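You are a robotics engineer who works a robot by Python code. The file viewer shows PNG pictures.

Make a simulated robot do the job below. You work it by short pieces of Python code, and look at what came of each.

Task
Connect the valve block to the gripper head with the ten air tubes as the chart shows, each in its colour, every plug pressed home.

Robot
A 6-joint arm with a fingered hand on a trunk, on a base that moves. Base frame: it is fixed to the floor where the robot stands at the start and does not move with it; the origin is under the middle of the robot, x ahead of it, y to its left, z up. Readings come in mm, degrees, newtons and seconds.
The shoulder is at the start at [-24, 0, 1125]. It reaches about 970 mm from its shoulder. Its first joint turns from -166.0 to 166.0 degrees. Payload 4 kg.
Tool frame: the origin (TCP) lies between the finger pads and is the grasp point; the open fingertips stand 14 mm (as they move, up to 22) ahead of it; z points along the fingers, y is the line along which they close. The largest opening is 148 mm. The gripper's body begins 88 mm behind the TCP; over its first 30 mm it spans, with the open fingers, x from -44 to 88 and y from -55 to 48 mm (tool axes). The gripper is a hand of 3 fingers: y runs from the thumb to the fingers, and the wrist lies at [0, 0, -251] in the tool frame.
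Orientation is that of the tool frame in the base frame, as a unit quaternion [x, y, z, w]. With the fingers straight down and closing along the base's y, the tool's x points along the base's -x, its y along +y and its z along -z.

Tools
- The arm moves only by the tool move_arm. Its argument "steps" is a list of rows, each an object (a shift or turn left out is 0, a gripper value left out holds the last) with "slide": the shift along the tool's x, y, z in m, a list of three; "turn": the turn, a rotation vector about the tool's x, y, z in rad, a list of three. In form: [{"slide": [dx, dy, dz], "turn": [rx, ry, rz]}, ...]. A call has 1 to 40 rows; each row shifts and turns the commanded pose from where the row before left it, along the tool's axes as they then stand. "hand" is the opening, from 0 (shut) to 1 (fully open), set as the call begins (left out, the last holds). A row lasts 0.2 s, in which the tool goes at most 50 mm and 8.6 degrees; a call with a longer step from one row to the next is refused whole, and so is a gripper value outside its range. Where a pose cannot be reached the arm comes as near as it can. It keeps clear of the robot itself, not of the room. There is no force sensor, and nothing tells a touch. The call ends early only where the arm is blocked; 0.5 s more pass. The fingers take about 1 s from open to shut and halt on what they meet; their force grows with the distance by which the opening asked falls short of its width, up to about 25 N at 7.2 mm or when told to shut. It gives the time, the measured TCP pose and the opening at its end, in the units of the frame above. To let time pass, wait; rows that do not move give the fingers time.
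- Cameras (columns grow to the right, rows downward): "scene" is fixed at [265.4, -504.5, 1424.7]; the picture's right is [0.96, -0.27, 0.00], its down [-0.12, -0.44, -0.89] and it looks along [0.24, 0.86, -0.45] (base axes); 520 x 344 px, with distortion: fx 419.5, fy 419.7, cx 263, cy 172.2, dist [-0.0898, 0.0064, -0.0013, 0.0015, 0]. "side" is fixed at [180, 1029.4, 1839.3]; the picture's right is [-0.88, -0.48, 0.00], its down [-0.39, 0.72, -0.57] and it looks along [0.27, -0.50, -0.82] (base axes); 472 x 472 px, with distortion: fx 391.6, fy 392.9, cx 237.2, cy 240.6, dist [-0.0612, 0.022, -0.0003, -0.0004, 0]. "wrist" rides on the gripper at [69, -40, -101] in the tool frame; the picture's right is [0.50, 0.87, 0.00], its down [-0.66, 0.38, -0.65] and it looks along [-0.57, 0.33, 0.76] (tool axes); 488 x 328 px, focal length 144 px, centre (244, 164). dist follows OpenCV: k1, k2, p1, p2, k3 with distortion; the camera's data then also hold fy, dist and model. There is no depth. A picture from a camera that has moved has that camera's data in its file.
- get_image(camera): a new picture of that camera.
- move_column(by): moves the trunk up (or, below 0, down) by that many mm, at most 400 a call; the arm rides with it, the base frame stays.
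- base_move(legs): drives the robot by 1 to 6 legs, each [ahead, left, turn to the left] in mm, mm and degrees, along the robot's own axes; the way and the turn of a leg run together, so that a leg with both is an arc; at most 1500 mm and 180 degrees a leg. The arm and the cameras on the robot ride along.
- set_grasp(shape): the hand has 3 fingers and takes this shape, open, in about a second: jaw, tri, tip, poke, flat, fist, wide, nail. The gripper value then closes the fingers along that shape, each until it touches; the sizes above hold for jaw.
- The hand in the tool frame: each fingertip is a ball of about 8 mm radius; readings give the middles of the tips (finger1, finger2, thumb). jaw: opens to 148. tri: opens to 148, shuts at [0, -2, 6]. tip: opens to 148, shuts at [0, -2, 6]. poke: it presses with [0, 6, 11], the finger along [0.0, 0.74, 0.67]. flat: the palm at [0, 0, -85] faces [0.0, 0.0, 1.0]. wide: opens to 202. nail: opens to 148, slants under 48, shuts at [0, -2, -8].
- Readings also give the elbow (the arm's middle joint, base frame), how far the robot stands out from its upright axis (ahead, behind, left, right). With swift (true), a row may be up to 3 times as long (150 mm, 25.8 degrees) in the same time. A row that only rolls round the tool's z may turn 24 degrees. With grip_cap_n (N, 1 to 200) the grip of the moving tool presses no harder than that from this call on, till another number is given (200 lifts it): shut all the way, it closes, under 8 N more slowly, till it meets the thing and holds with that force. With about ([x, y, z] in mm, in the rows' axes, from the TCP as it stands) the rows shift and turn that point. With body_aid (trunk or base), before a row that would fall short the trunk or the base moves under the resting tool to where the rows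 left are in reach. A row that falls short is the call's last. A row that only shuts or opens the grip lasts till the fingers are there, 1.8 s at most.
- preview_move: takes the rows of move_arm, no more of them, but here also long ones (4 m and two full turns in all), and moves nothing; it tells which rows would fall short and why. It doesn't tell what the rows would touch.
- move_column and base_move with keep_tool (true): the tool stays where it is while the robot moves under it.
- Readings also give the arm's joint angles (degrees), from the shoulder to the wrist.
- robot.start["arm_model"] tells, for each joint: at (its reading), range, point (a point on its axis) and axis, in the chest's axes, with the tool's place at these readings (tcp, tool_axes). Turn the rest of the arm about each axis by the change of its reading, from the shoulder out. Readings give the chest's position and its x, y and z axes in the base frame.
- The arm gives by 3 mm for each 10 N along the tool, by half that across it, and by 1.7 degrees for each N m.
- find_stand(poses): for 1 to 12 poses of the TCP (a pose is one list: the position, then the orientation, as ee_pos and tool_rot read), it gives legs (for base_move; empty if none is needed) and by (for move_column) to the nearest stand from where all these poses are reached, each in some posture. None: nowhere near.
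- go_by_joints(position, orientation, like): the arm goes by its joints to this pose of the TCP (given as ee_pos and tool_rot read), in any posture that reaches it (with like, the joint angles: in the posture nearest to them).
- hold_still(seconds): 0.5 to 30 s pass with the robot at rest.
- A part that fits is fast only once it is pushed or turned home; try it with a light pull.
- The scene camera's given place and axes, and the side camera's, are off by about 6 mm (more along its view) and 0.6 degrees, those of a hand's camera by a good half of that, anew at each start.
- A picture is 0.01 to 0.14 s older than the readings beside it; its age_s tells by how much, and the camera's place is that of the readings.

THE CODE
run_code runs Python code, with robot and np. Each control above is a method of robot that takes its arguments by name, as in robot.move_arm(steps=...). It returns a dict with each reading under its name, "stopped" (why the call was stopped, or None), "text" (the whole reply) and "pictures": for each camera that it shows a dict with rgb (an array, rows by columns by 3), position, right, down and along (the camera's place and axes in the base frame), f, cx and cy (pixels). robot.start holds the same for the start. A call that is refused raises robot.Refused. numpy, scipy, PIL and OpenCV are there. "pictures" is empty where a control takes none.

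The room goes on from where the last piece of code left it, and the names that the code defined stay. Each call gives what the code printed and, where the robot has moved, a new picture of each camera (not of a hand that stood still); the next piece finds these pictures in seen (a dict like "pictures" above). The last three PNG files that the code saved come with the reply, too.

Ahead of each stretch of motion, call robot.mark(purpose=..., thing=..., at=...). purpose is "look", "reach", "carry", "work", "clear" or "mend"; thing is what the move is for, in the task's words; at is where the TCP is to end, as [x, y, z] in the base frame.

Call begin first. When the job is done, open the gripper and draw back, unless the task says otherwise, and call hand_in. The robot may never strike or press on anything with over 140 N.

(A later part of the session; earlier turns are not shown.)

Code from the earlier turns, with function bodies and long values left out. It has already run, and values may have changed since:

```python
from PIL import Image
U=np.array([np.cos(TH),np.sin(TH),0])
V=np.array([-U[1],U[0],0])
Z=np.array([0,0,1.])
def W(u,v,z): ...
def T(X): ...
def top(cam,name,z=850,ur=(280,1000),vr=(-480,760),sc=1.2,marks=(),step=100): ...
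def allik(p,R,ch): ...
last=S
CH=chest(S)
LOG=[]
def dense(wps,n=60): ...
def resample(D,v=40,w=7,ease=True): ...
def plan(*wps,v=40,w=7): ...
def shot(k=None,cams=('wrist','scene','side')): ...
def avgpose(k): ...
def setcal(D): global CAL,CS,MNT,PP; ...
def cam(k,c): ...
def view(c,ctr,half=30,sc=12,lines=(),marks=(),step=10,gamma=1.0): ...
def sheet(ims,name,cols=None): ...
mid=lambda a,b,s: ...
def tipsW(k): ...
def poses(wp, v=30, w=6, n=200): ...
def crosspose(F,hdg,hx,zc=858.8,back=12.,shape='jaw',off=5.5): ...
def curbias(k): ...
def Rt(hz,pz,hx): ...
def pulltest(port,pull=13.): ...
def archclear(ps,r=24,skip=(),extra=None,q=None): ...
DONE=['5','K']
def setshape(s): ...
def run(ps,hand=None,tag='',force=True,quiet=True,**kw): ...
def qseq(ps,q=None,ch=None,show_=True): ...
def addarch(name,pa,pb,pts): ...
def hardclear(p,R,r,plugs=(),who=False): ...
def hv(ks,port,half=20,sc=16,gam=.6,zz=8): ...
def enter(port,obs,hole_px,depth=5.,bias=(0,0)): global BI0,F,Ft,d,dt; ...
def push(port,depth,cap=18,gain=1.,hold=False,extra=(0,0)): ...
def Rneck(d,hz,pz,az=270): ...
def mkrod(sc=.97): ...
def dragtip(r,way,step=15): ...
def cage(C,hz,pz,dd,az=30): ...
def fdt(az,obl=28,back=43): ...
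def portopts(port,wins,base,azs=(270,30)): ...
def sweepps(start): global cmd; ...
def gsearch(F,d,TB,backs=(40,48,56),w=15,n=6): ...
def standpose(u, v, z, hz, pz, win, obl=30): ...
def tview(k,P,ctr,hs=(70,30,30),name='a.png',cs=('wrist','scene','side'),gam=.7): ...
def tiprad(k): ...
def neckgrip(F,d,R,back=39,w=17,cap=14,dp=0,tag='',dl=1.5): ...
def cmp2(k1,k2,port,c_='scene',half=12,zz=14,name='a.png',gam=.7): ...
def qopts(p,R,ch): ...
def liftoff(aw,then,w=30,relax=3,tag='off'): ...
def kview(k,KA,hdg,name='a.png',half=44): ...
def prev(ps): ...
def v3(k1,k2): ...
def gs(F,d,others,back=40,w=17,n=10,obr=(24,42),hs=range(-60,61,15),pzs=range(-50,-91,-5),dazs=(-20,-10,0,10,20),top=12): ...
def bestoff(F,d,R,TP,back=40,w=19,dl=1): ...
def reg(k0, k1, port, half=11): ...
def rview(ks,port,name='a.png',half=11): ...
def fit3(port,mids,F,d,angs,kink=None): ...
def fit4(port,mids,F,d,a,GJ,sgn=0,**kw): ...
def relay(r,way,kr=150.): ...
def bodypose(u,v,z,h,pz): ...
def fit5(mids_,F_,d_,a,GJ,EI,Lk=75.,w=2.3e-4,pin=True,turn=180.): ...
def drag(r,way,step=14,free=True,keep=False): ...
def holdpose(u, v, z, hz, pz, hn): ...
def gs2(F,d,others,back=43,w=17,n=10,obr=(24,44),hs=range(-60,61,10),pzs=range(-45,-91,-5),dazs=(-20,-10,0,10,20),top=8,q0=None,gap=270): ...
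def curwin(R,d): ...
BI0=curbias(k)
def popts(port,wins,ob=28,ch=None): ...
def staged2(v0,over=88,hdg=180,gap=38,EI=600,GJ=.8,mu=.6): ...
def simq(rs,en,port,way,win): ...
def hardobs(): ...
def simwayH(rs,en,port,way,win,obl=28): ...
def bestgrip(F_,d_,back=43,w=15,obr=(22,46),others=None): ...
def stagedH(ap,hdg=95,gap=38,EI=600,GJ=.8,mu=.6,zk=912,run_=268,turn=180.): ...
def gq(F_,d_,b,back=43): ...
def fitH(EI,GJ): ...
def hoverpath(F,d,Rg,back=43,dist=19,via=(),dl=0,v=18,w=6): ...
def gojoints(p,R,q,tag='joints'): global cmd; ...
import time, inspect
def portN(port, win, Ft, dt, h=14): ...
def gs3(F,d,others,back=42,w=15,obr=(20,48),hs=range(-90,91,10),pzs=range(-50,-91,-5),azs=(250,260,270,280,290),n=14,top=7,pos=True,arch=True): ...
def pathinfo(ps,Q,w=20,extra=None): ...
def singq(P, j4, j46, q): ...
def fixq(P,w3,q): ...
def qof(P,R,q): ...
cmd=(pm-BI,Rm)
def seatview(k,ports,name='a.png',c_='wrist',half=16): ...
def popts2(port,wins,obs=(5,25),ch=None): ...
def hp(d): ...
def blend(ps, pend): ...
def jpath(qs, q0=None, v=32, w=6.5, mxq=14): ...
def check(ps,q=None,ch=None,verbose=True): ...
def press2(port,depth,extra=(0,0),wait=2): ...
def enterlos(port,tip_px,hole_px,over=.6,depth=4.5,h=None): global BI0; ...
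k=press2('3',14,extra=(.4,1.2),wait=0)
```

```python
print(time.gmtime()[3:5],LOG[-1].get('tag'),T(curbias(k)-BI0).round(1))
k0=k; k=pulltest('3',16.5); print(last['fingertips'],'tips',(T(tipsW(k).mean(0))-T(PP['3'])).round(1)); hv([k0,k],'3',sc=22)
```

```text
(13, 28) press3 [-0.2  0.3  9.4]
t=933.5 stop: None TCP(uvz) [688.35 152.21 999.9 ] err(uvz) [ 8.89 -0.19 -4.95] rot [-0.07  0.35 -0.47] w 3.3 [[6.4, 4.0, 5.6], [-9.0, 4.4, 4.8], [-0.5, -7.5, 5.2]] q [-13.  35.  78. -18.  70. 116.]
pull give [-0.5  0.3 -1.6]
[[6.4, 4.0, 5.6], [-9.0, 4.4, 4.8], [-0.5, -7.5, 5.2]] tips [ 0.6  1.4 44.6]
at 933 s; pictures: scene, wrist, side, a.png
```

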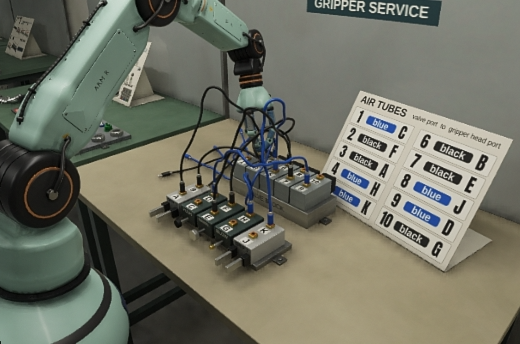

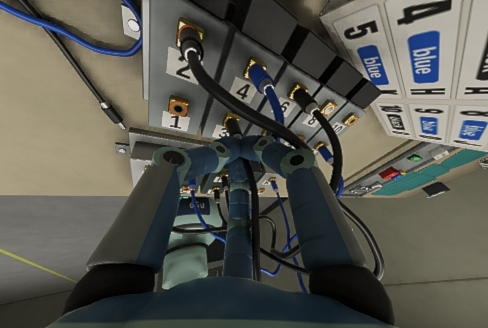

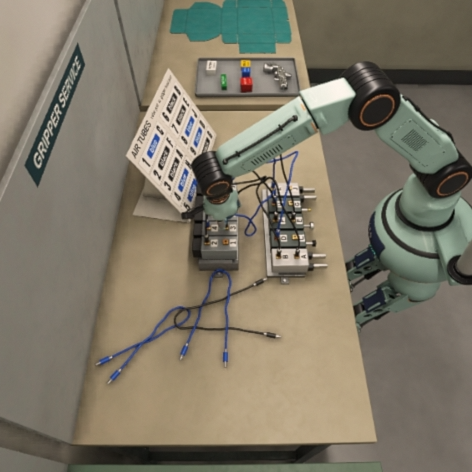

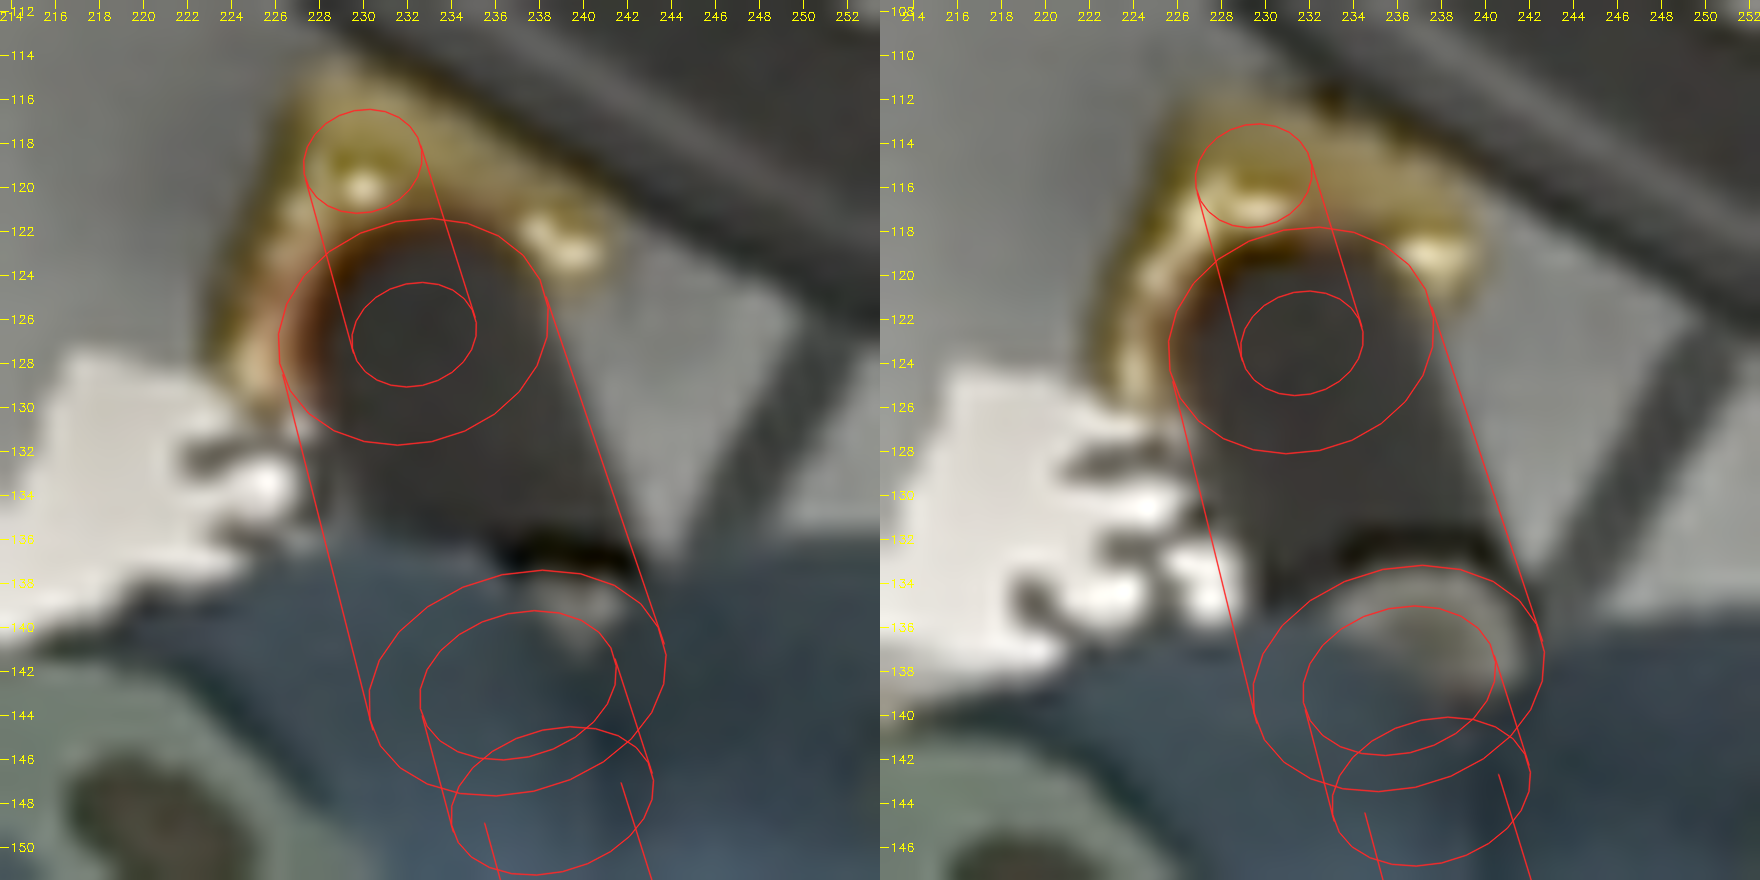

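```python
print(LOG[-1].get('tag'))
if LOG[-1].get('tag')=='pull3':
    DONE.append('3'); BI=BI0.copy()
    p,R=cmd; pe=W(668,335,1030)-BI; R1=Rt(260,-86,10)
    robot.mark(purpose='clear',thing='plug in port 3',at=[float(x) for x in pe+BI])
    ps=[(p-Z*2.3,R)]*3+resample(dense([(p-Z*2.3,R),(p+W(-1,8,12),R),(p+W(-8,40,28),R),(p+W(-18,100,38),mid(R,R1,.4)),(pe,R1)]),18,6); qseq(ps); print([int(hardclear(p_+BI,R_,20,DONE)) for p_,R_ in ps])
    k=run(ps,hand=23/148,tag='off3'); BI=curbias(k)
cs=cam(k,'scene'); sd=cam(k,'side'); cw=cam(k,'wrist')
sheet([view(cs,(235,145),75,6,gamma=.7,step=10),view(sd,(255,205),75,6,gamma=.7,step=10)],'b.png',2)
```

```text
pull3
j3 [80, 80, 80, 80, 79, 78, 77, 77, 78, 78, 77, 77, 76, 76, 75, 75]
j4 [-18, -18, -18, -18, -18, -18, -18, -16, -15, -14, -12, -11, -10, -8, -7, -7]
j5 [69, 69, 69, 70, 72, 73, 74, 74, 73, 72, 72, 71, 70, 69, 69, 68]
j6 [116, 116, 116, 116, 117, 118, 119, 118, 117, 115, 114, 113, 112, 111, 110, 109]
[7, 7, 7, 14, 26, 36, 48, 55, 61, 70, 80, 91, 101, 109, 115, 117]
t=936.9 stop: None TCP(uvz) [ 669.07  335.26 1029.5 ] err(uvz) [10.47 -1.4  -4.86] rot [-0.09  0.21 -0.26] w 22.4 [[17.1, 10.6, 6.9], [-17.3, 9.8, 6.0], [0.3, -19.8, 6.0]] q [-26.  34.  73.  -7.  69. 109.]
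at 937 s; pictures: scene, wrist, side, b.png
```

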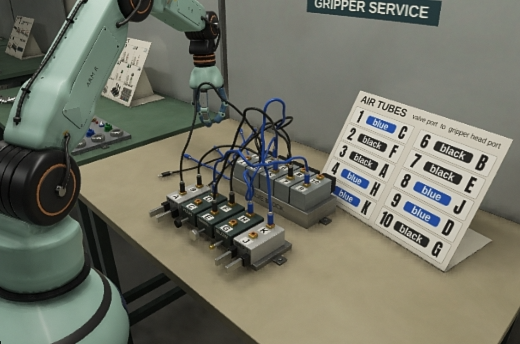

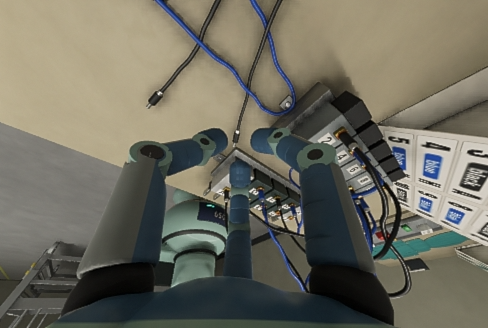

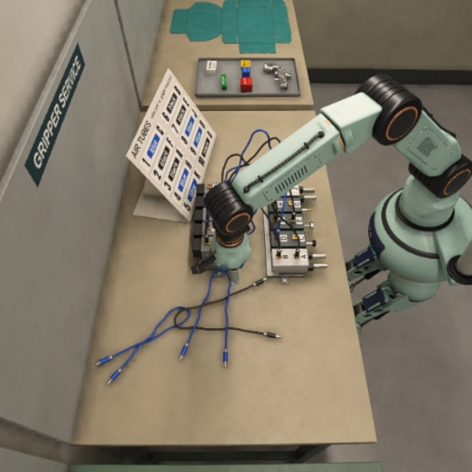

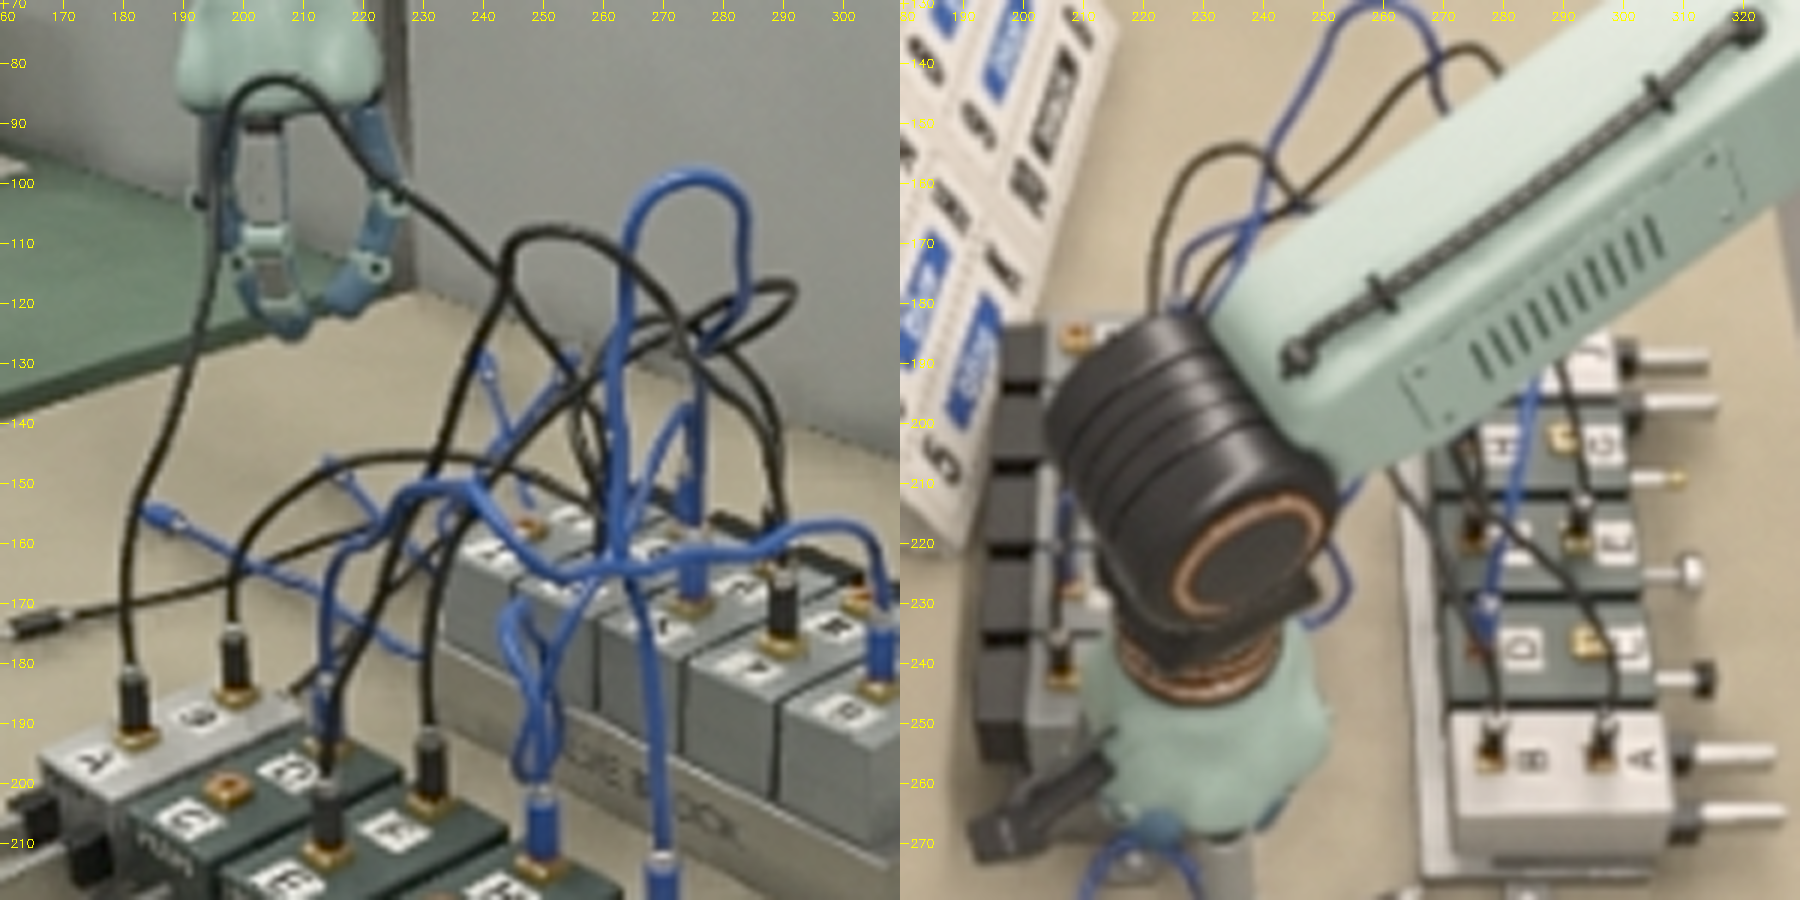

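```python
import time, inspect
k=shot()
top(cam(k,'side'),'a.png',z=853,ur=(320,1050),vr=(180,720),sc=2.2,step=50)
Image.fromarray(cam(k,'side').rgb).resize((1416,1416),Image.LANCZOS).save('b.png')
Image.fromarray(cam(k,'scene').rgb).resize((1560,1032),Image.LANCZOS).save('c.png')
```

```text
at 937 s; pictures: a.png, b.png, c.png
```

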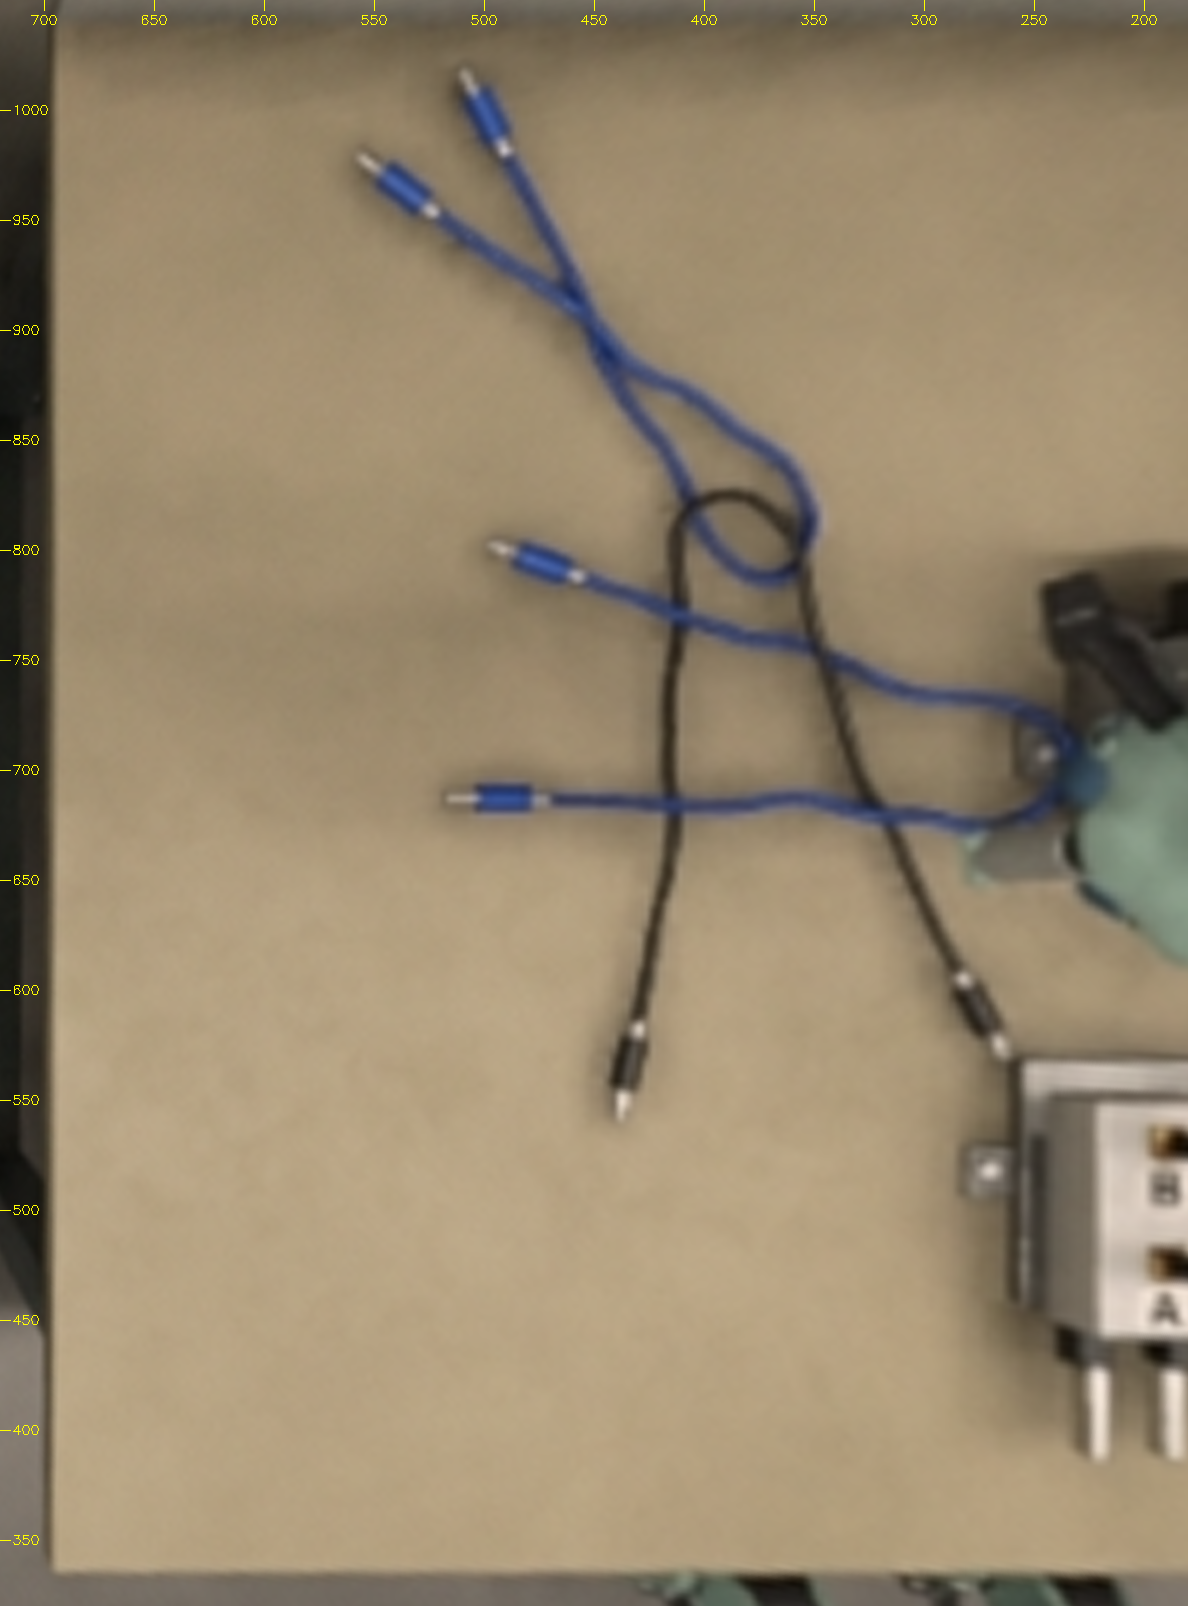

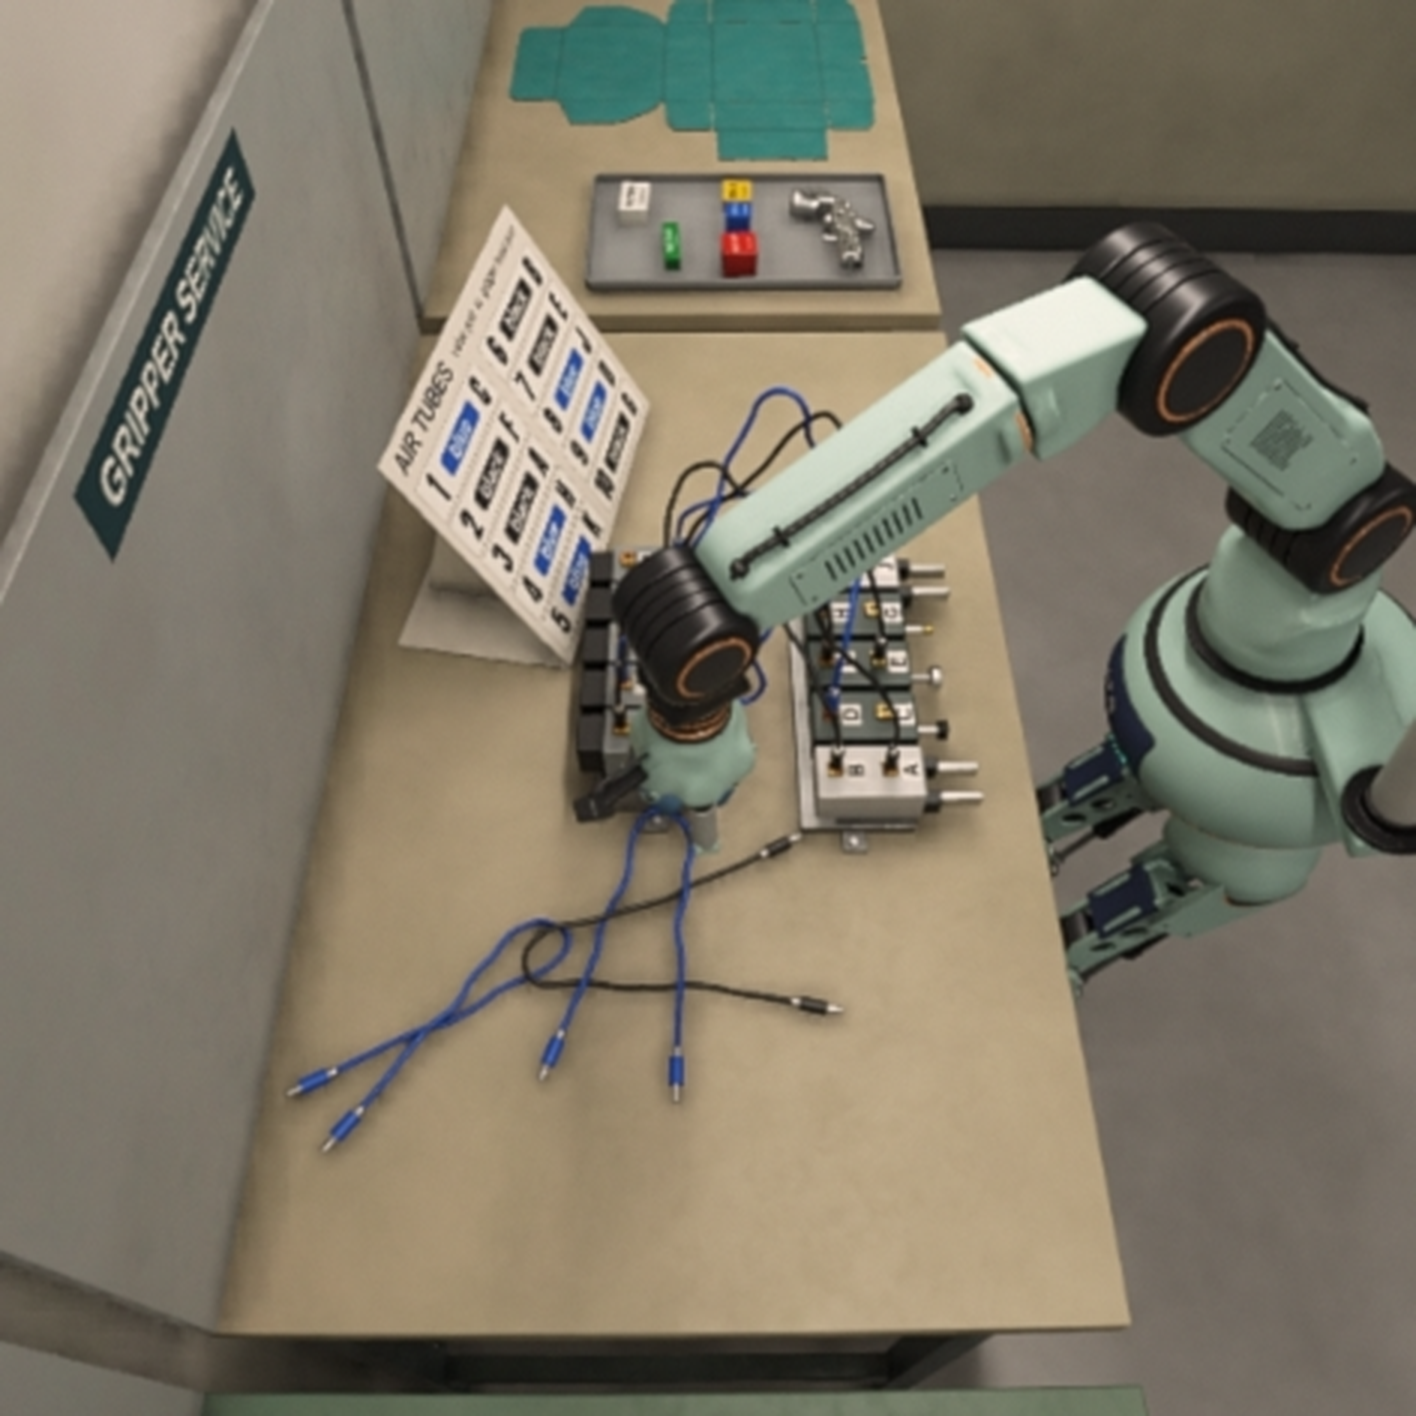

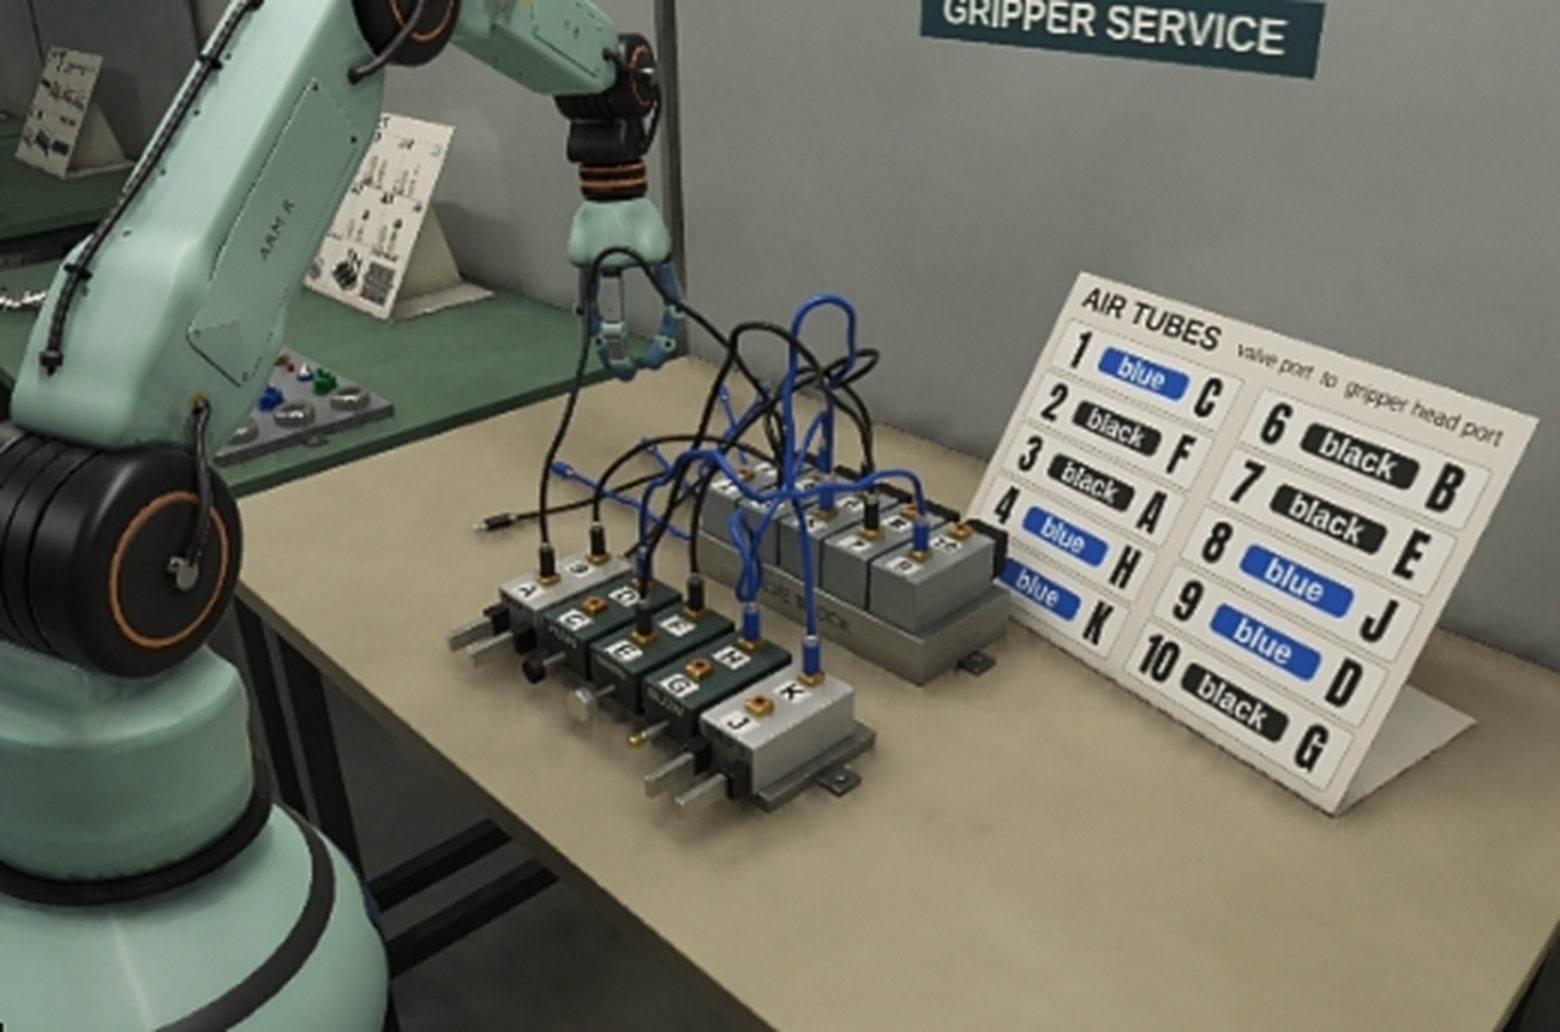

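```python
addarch('3A','A','3',[(490,215,1020),(530,205,1110),(570,195,1165),(630,180,1100),(675,155,1030)])
a=top(cam(k,'wrist'),None,z=854,ur=(620,860),vr=(200,460),sc=3.5,step=20)
b=top(cam(k,'side'),None,z=854,ur=(620,860),vr=(200,460),sc=3.5,step=20)
Image.fromarray(np.hstack([a,b])).save('a.png')
print(T(np.array([130,86,1125.])))
```

```text
3A length 473
[ 155.46   11.38 1125.  ]
at 937 s; pictures: a.png
```

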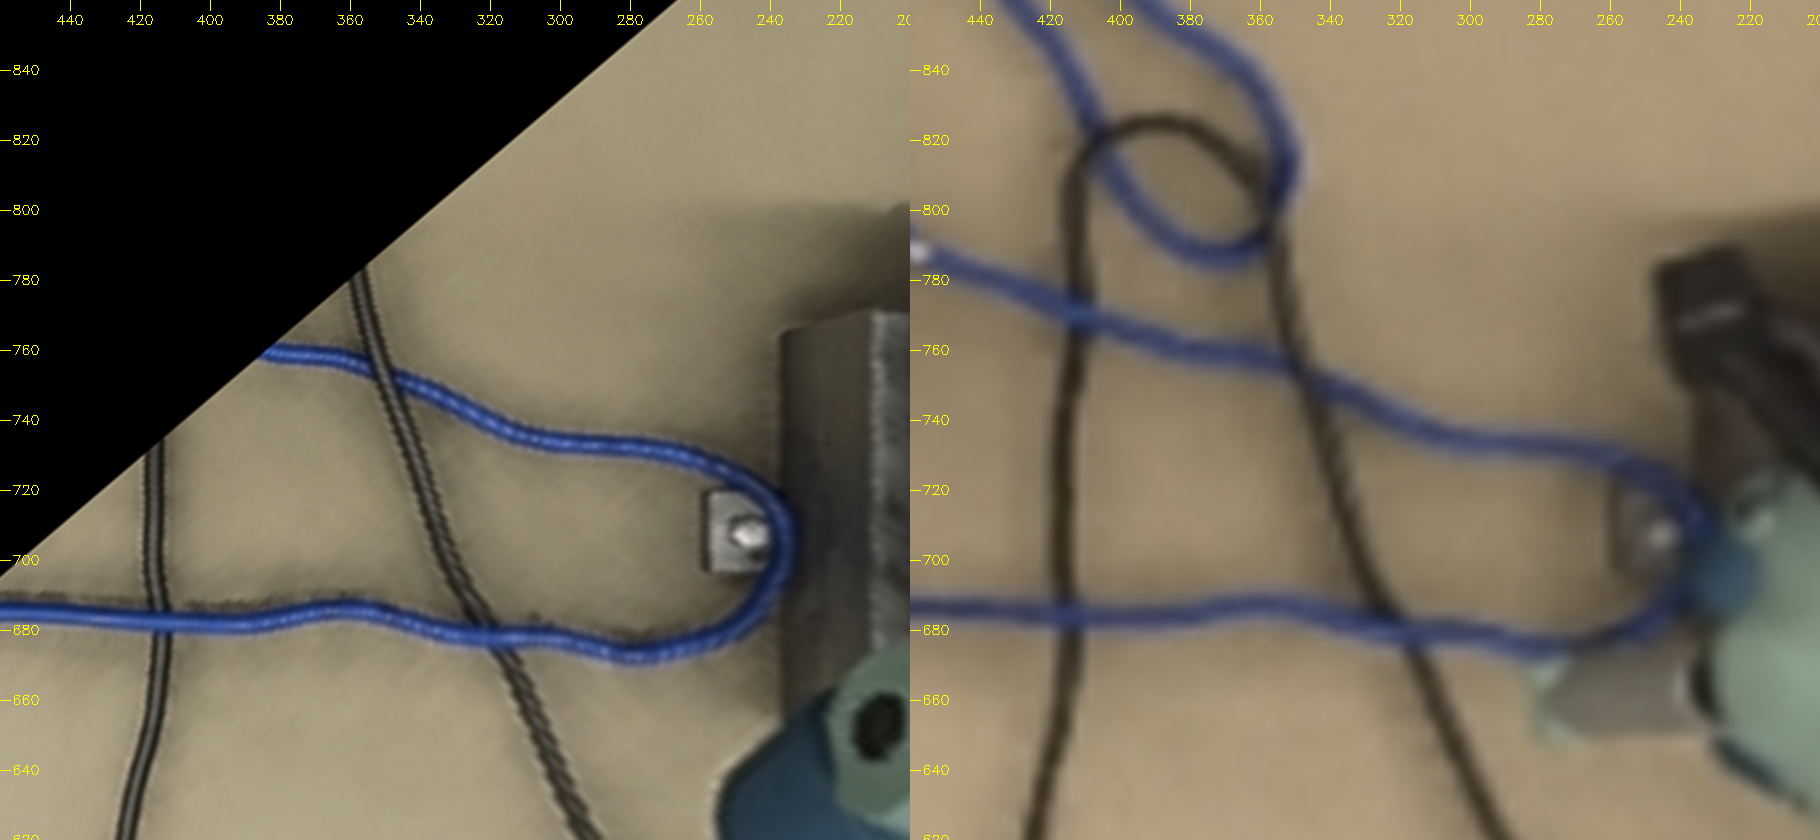

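```python
KA=W(733.3,291,854.5)
g=crosspose(KA,87,27,855.5,back=0,shape='nail',off=3)
hv_=(g[0]+Z*26,g[1])
print(hardclear(g[0]+BI,g[1],19,DONE,True), allik(g[0]+BI,g[1],CH)[:2], archclear([(g[0]+BI,g[1])],19))
robot.mark(purpose='reach',thing='blue air tube (1-C)',at=(g[0]+BI).round().tolist())
setshape('nail')
ps=poses([(g[0]+Z*70,g[1]),hv_],v=30,w=6)
print(archclear([(p+BI,R) for p,R in ps],60))
k=run(ps,hand=22/148,tag='hover1C')
print(T(avgpose(k)[0]).round(1),last['grip_width'],T(tipsW(k)).round(1))
kview(k,KA,87)
top(cam(k,'wrist'),'b.png',z=856,ur=(660,900),vr=(240,520),sc=4,step=20)
```

```text
(-9.2, 'table', 'f0.3') [array([-18.01,  52.12,  68.93,  -2.97,  51.74,  82.63]), array([-18.  ,  52.13,  68.91, 177.02, -51.76, -97.38])] [2]
[97, 90, 70, 52, 41, 24, 15, 12]
t=939.9 stop: None TCP(uvz) [729.37 291.1  874.7 ] err(uvz) [ 9.52 -2.17 -3.87] rot [-0.11  0.12 -0.35] w 37.6 [[17.7, 10.2, -7.9], [-18.1, 9.9, -8.1], [0.3, -25.5, -8.3]] q [-18.  50.  70.  -3.  54.  83.]
[728.7 290.4 873.6] 37.6 [[749.1 289.2 881.4]
 [717.  273.4 881.7]
 [717.5 313.3 881.9]]
at 940 s; pictures: scene, wrist, side, a.png, b.png
```

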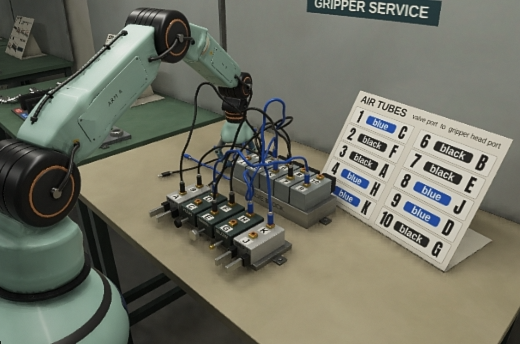

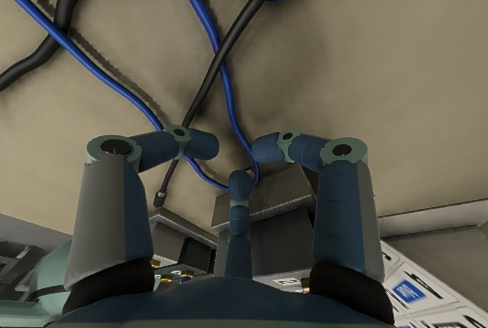

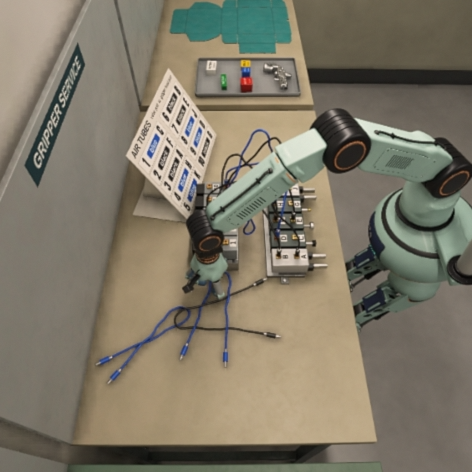

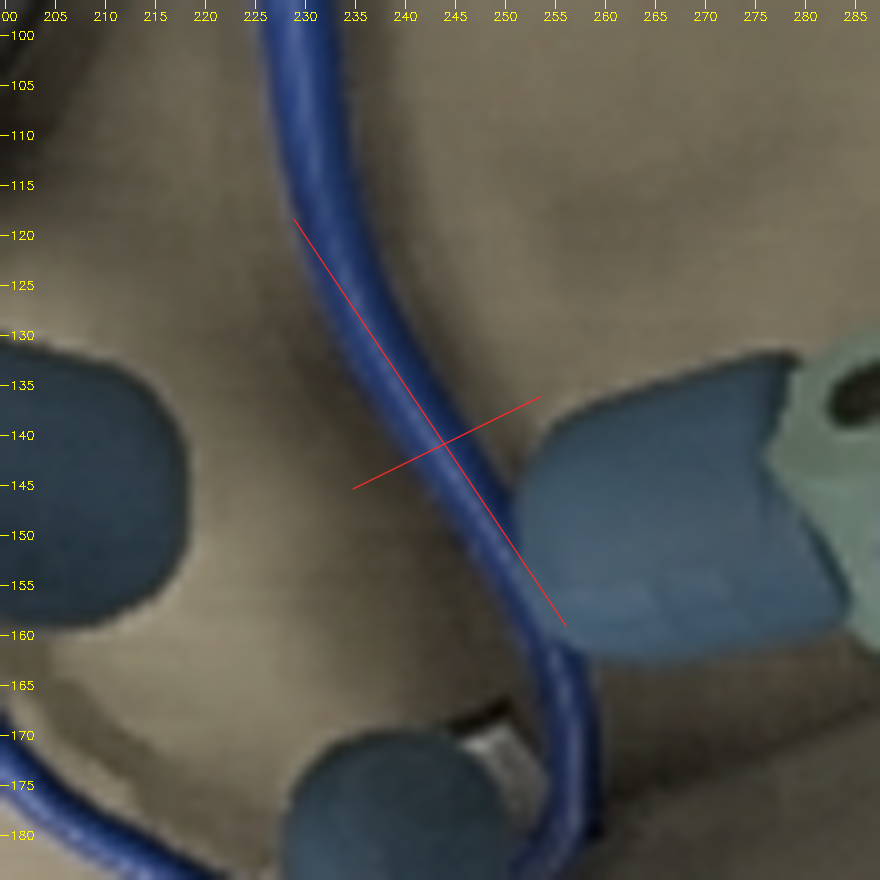

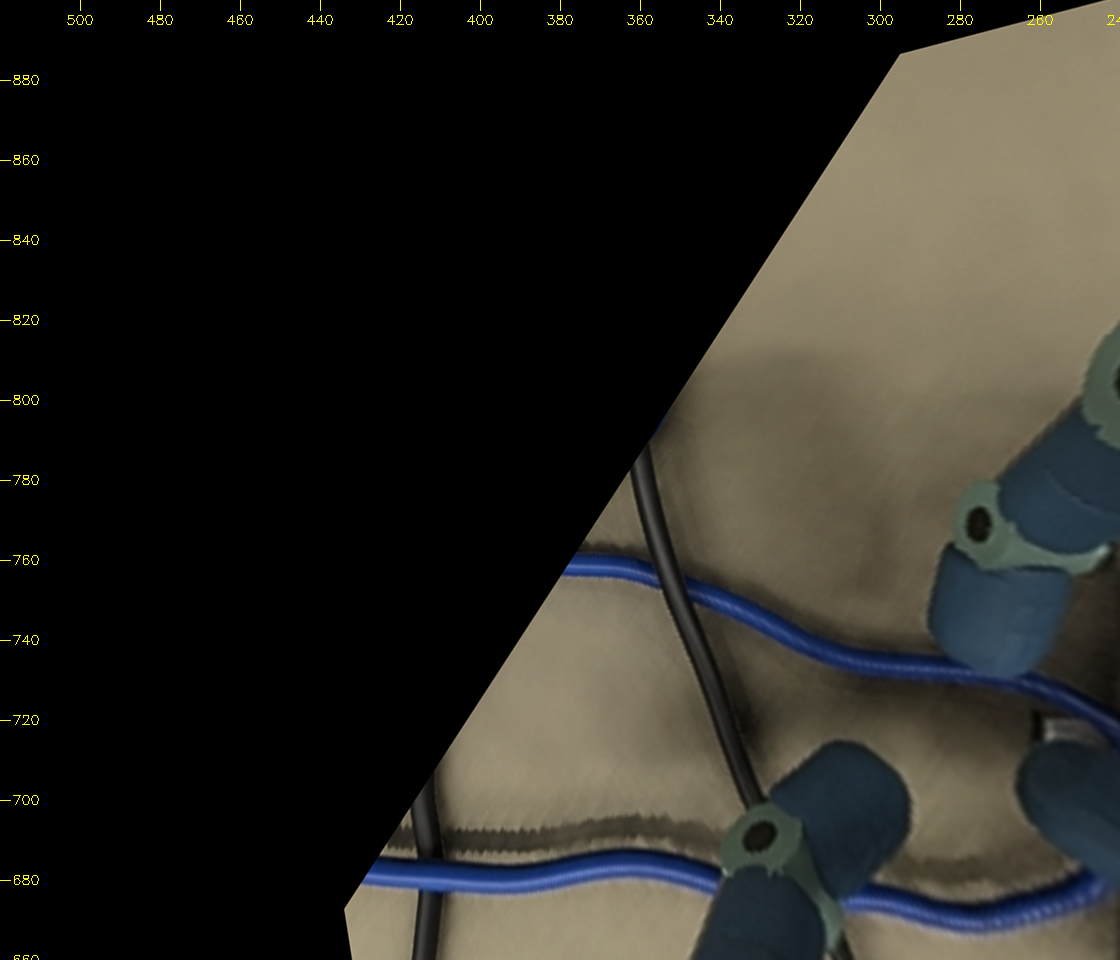

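```python
g=crosspose(KA+U*0.5,87,27,854.8,back=0,shape='nail',off=3)
k1=run([cmd,cmd]+plan(g,v=7),hand=22/148,tag='downN')
print(last['grip_width'],T(tipsW(k1)).round(1))
k=run([cmd]*4,hand=0,tag='shutN',grip_cap_n=5); print(last['grip_width'],T(tipsW(k)).round(1))
if last['grip_width']>2:
    p,R=cmd
    robot.mark(purpose='carry',thing='blue air tube (1-C)',at=(p+BI+Z*14+V*55).round().tolist())
    k=run([(p+Z*8,R),(p+Z*16+V*3,R),(p+Z*22+V*12,R),(p+Z*22+V*26,R),(p+Z*19+V*42,R),(p+Z*14+V*55,R)],tag='shift1C')
    print(last['grip_width'])
a=top(cam(k,'wrist'),None,z=858,ur=(620,860),vr=(220,480),sc=3.5,step=20)
b=top(cam(k,'side'),None,z=856,ur=(620,860),vr=(220,480),sc=3.5,step=20)
Image.fromarray(np.hstack([a,b])).save('a.png')
```

```text
t=942.0 stop: None TCP(uvz) [730.33 292.4  849.7 ] err(uvz) [ 9.97 -0.87 -2.17] rot [-0.46  0.12 -0.51] w 22.0 [[15.8, 9.2, -7.8], [-16.2, 7.4, -8.0], [-0.1, -18.4, -9.1]] q [-18.  52.  69.  -3.  52.  84.]
22.0 [[747.9 291.3 856.5]
 [718.5 278.6 856.8]
 [721.3 308.9 857.7]]
t=943.3 stop: None TCP(uvz) [730.47 292.66 849.8 ] err(uvz) [10.12 -0.61 -2.07] rot [-0.   -0.11 -0.25] w 4.3 [[12.0, 6.7, -8.4], [-8.7, 4.8, -7.6], [0.7, -9.7, -8.3]] q [-18.  52.  69.  -3.  52.  83.]
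4.3 [[744.  291.6 857.6]
 [724.7 284.  856.8]
 [726.6 301.2 857.5]]
t=945.0 stop: None TCP(uvz) [730.59 345.8  860.9 ] err(uvz) [10.24 -2.47 -4.97] rot [-0.11  0.23 -0.35] w 3.6 [[10.0, 5.8, -7.4], [-8.7, 3.9, -6.9], [0.7, -9.7, -8.3]] q [-23.  54.  62.  -4.  57.  88.]
3.6
at 945 s; pictures: scene, wrist, side, a.png
```

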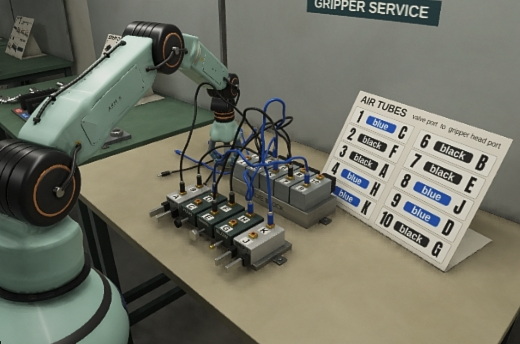

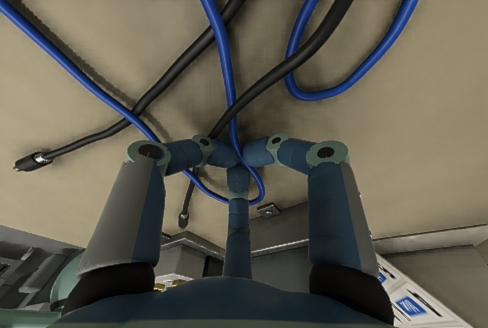

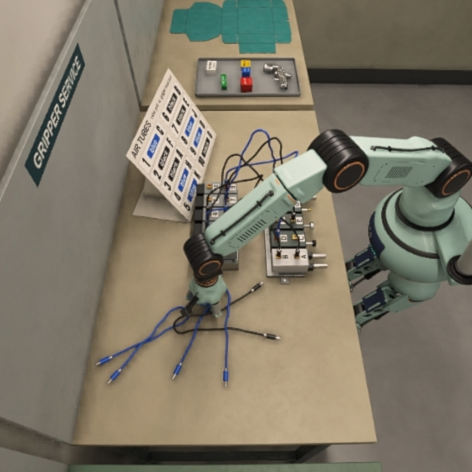

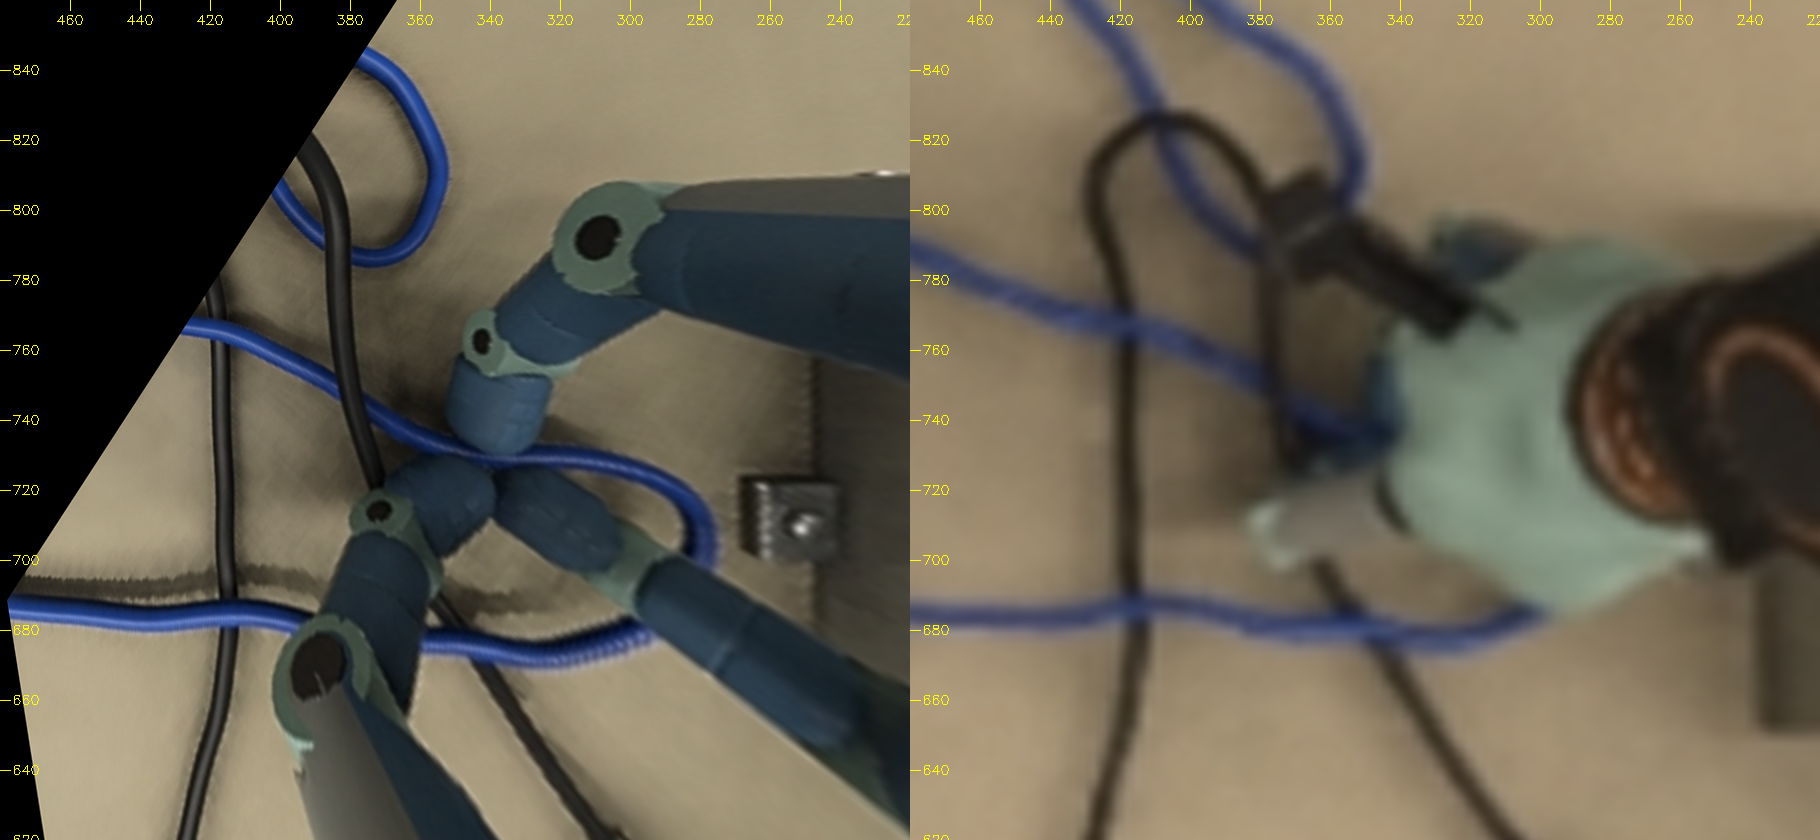

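```python
p,R=cmd
k=run([(p-Z*5,R)]*3,hand=20/148,tag='release')
BI=curbias(k); print(T(BI))
KA=W(708,288,854.5); hdgK=-4
g=crosspose(KA,hdgK,hdgK,854.8,back=0,shape='nail',off=3)
robot.mark(purpose='reach',thing='blue air tube (1-C)',at=(g[0]+BI).round().tolist())
ps=poses([(p+Z*22,R),(g[0]+Z*32+V*15+U*5,mid(R,g[1],.75)),(g[0]+Z*26,g[1])],v=20,w=7)
print(archclear([(p_+BI,R_) for p_,R_ in ps],19))
k=run(ps,hand=22/148,tag='hoverK')
print(T(tipsW(k)).round(1))
kview(k,KA,hdgK)
top(cam(k,'wrist'),'b.png',z=854,ur=(640,800),vr=(230,400),sc=6,step=20,marks=[T(KA)])
```

```text
t=946.1 stop: None TCP(uvz) [730.65 346.92 855.  ] err(uvz) [10.3  -1.36 -5.87] rot [-0.11  0.12 -0.35] w 20.1 [[16.2, 8.2, -7.7], [-16.1, 8.9, -8.5], [-0.1, -18.4, -8.9]] q [-23.  55.  62.  -4.  56.  88.]
[10.17 -2.16 -6.21]
[32, 39, 36, 30, 24, 19, 15, 13]
t=948.3 stop: None TCP(uvz) [707.06 284.24 874.6 ] err(uvz) [ 9.44 -2.92 -4.41] rot [ 0.11 -0.03 -0.12] w 21.6 [[16.2, 8.2, -7.7], [-15.9, 10.6, -7.8], [-0.4, -18.8, -8.1]] q [-18.  46.  77.  -3.  50. 114.]
[[722.4 275.3 882. ]
 [690.2 275.2 882.1]
 [707.7 303.4 882.5]]
at 948 s; pictures: scene, wrist, side, a.png, b.png
```

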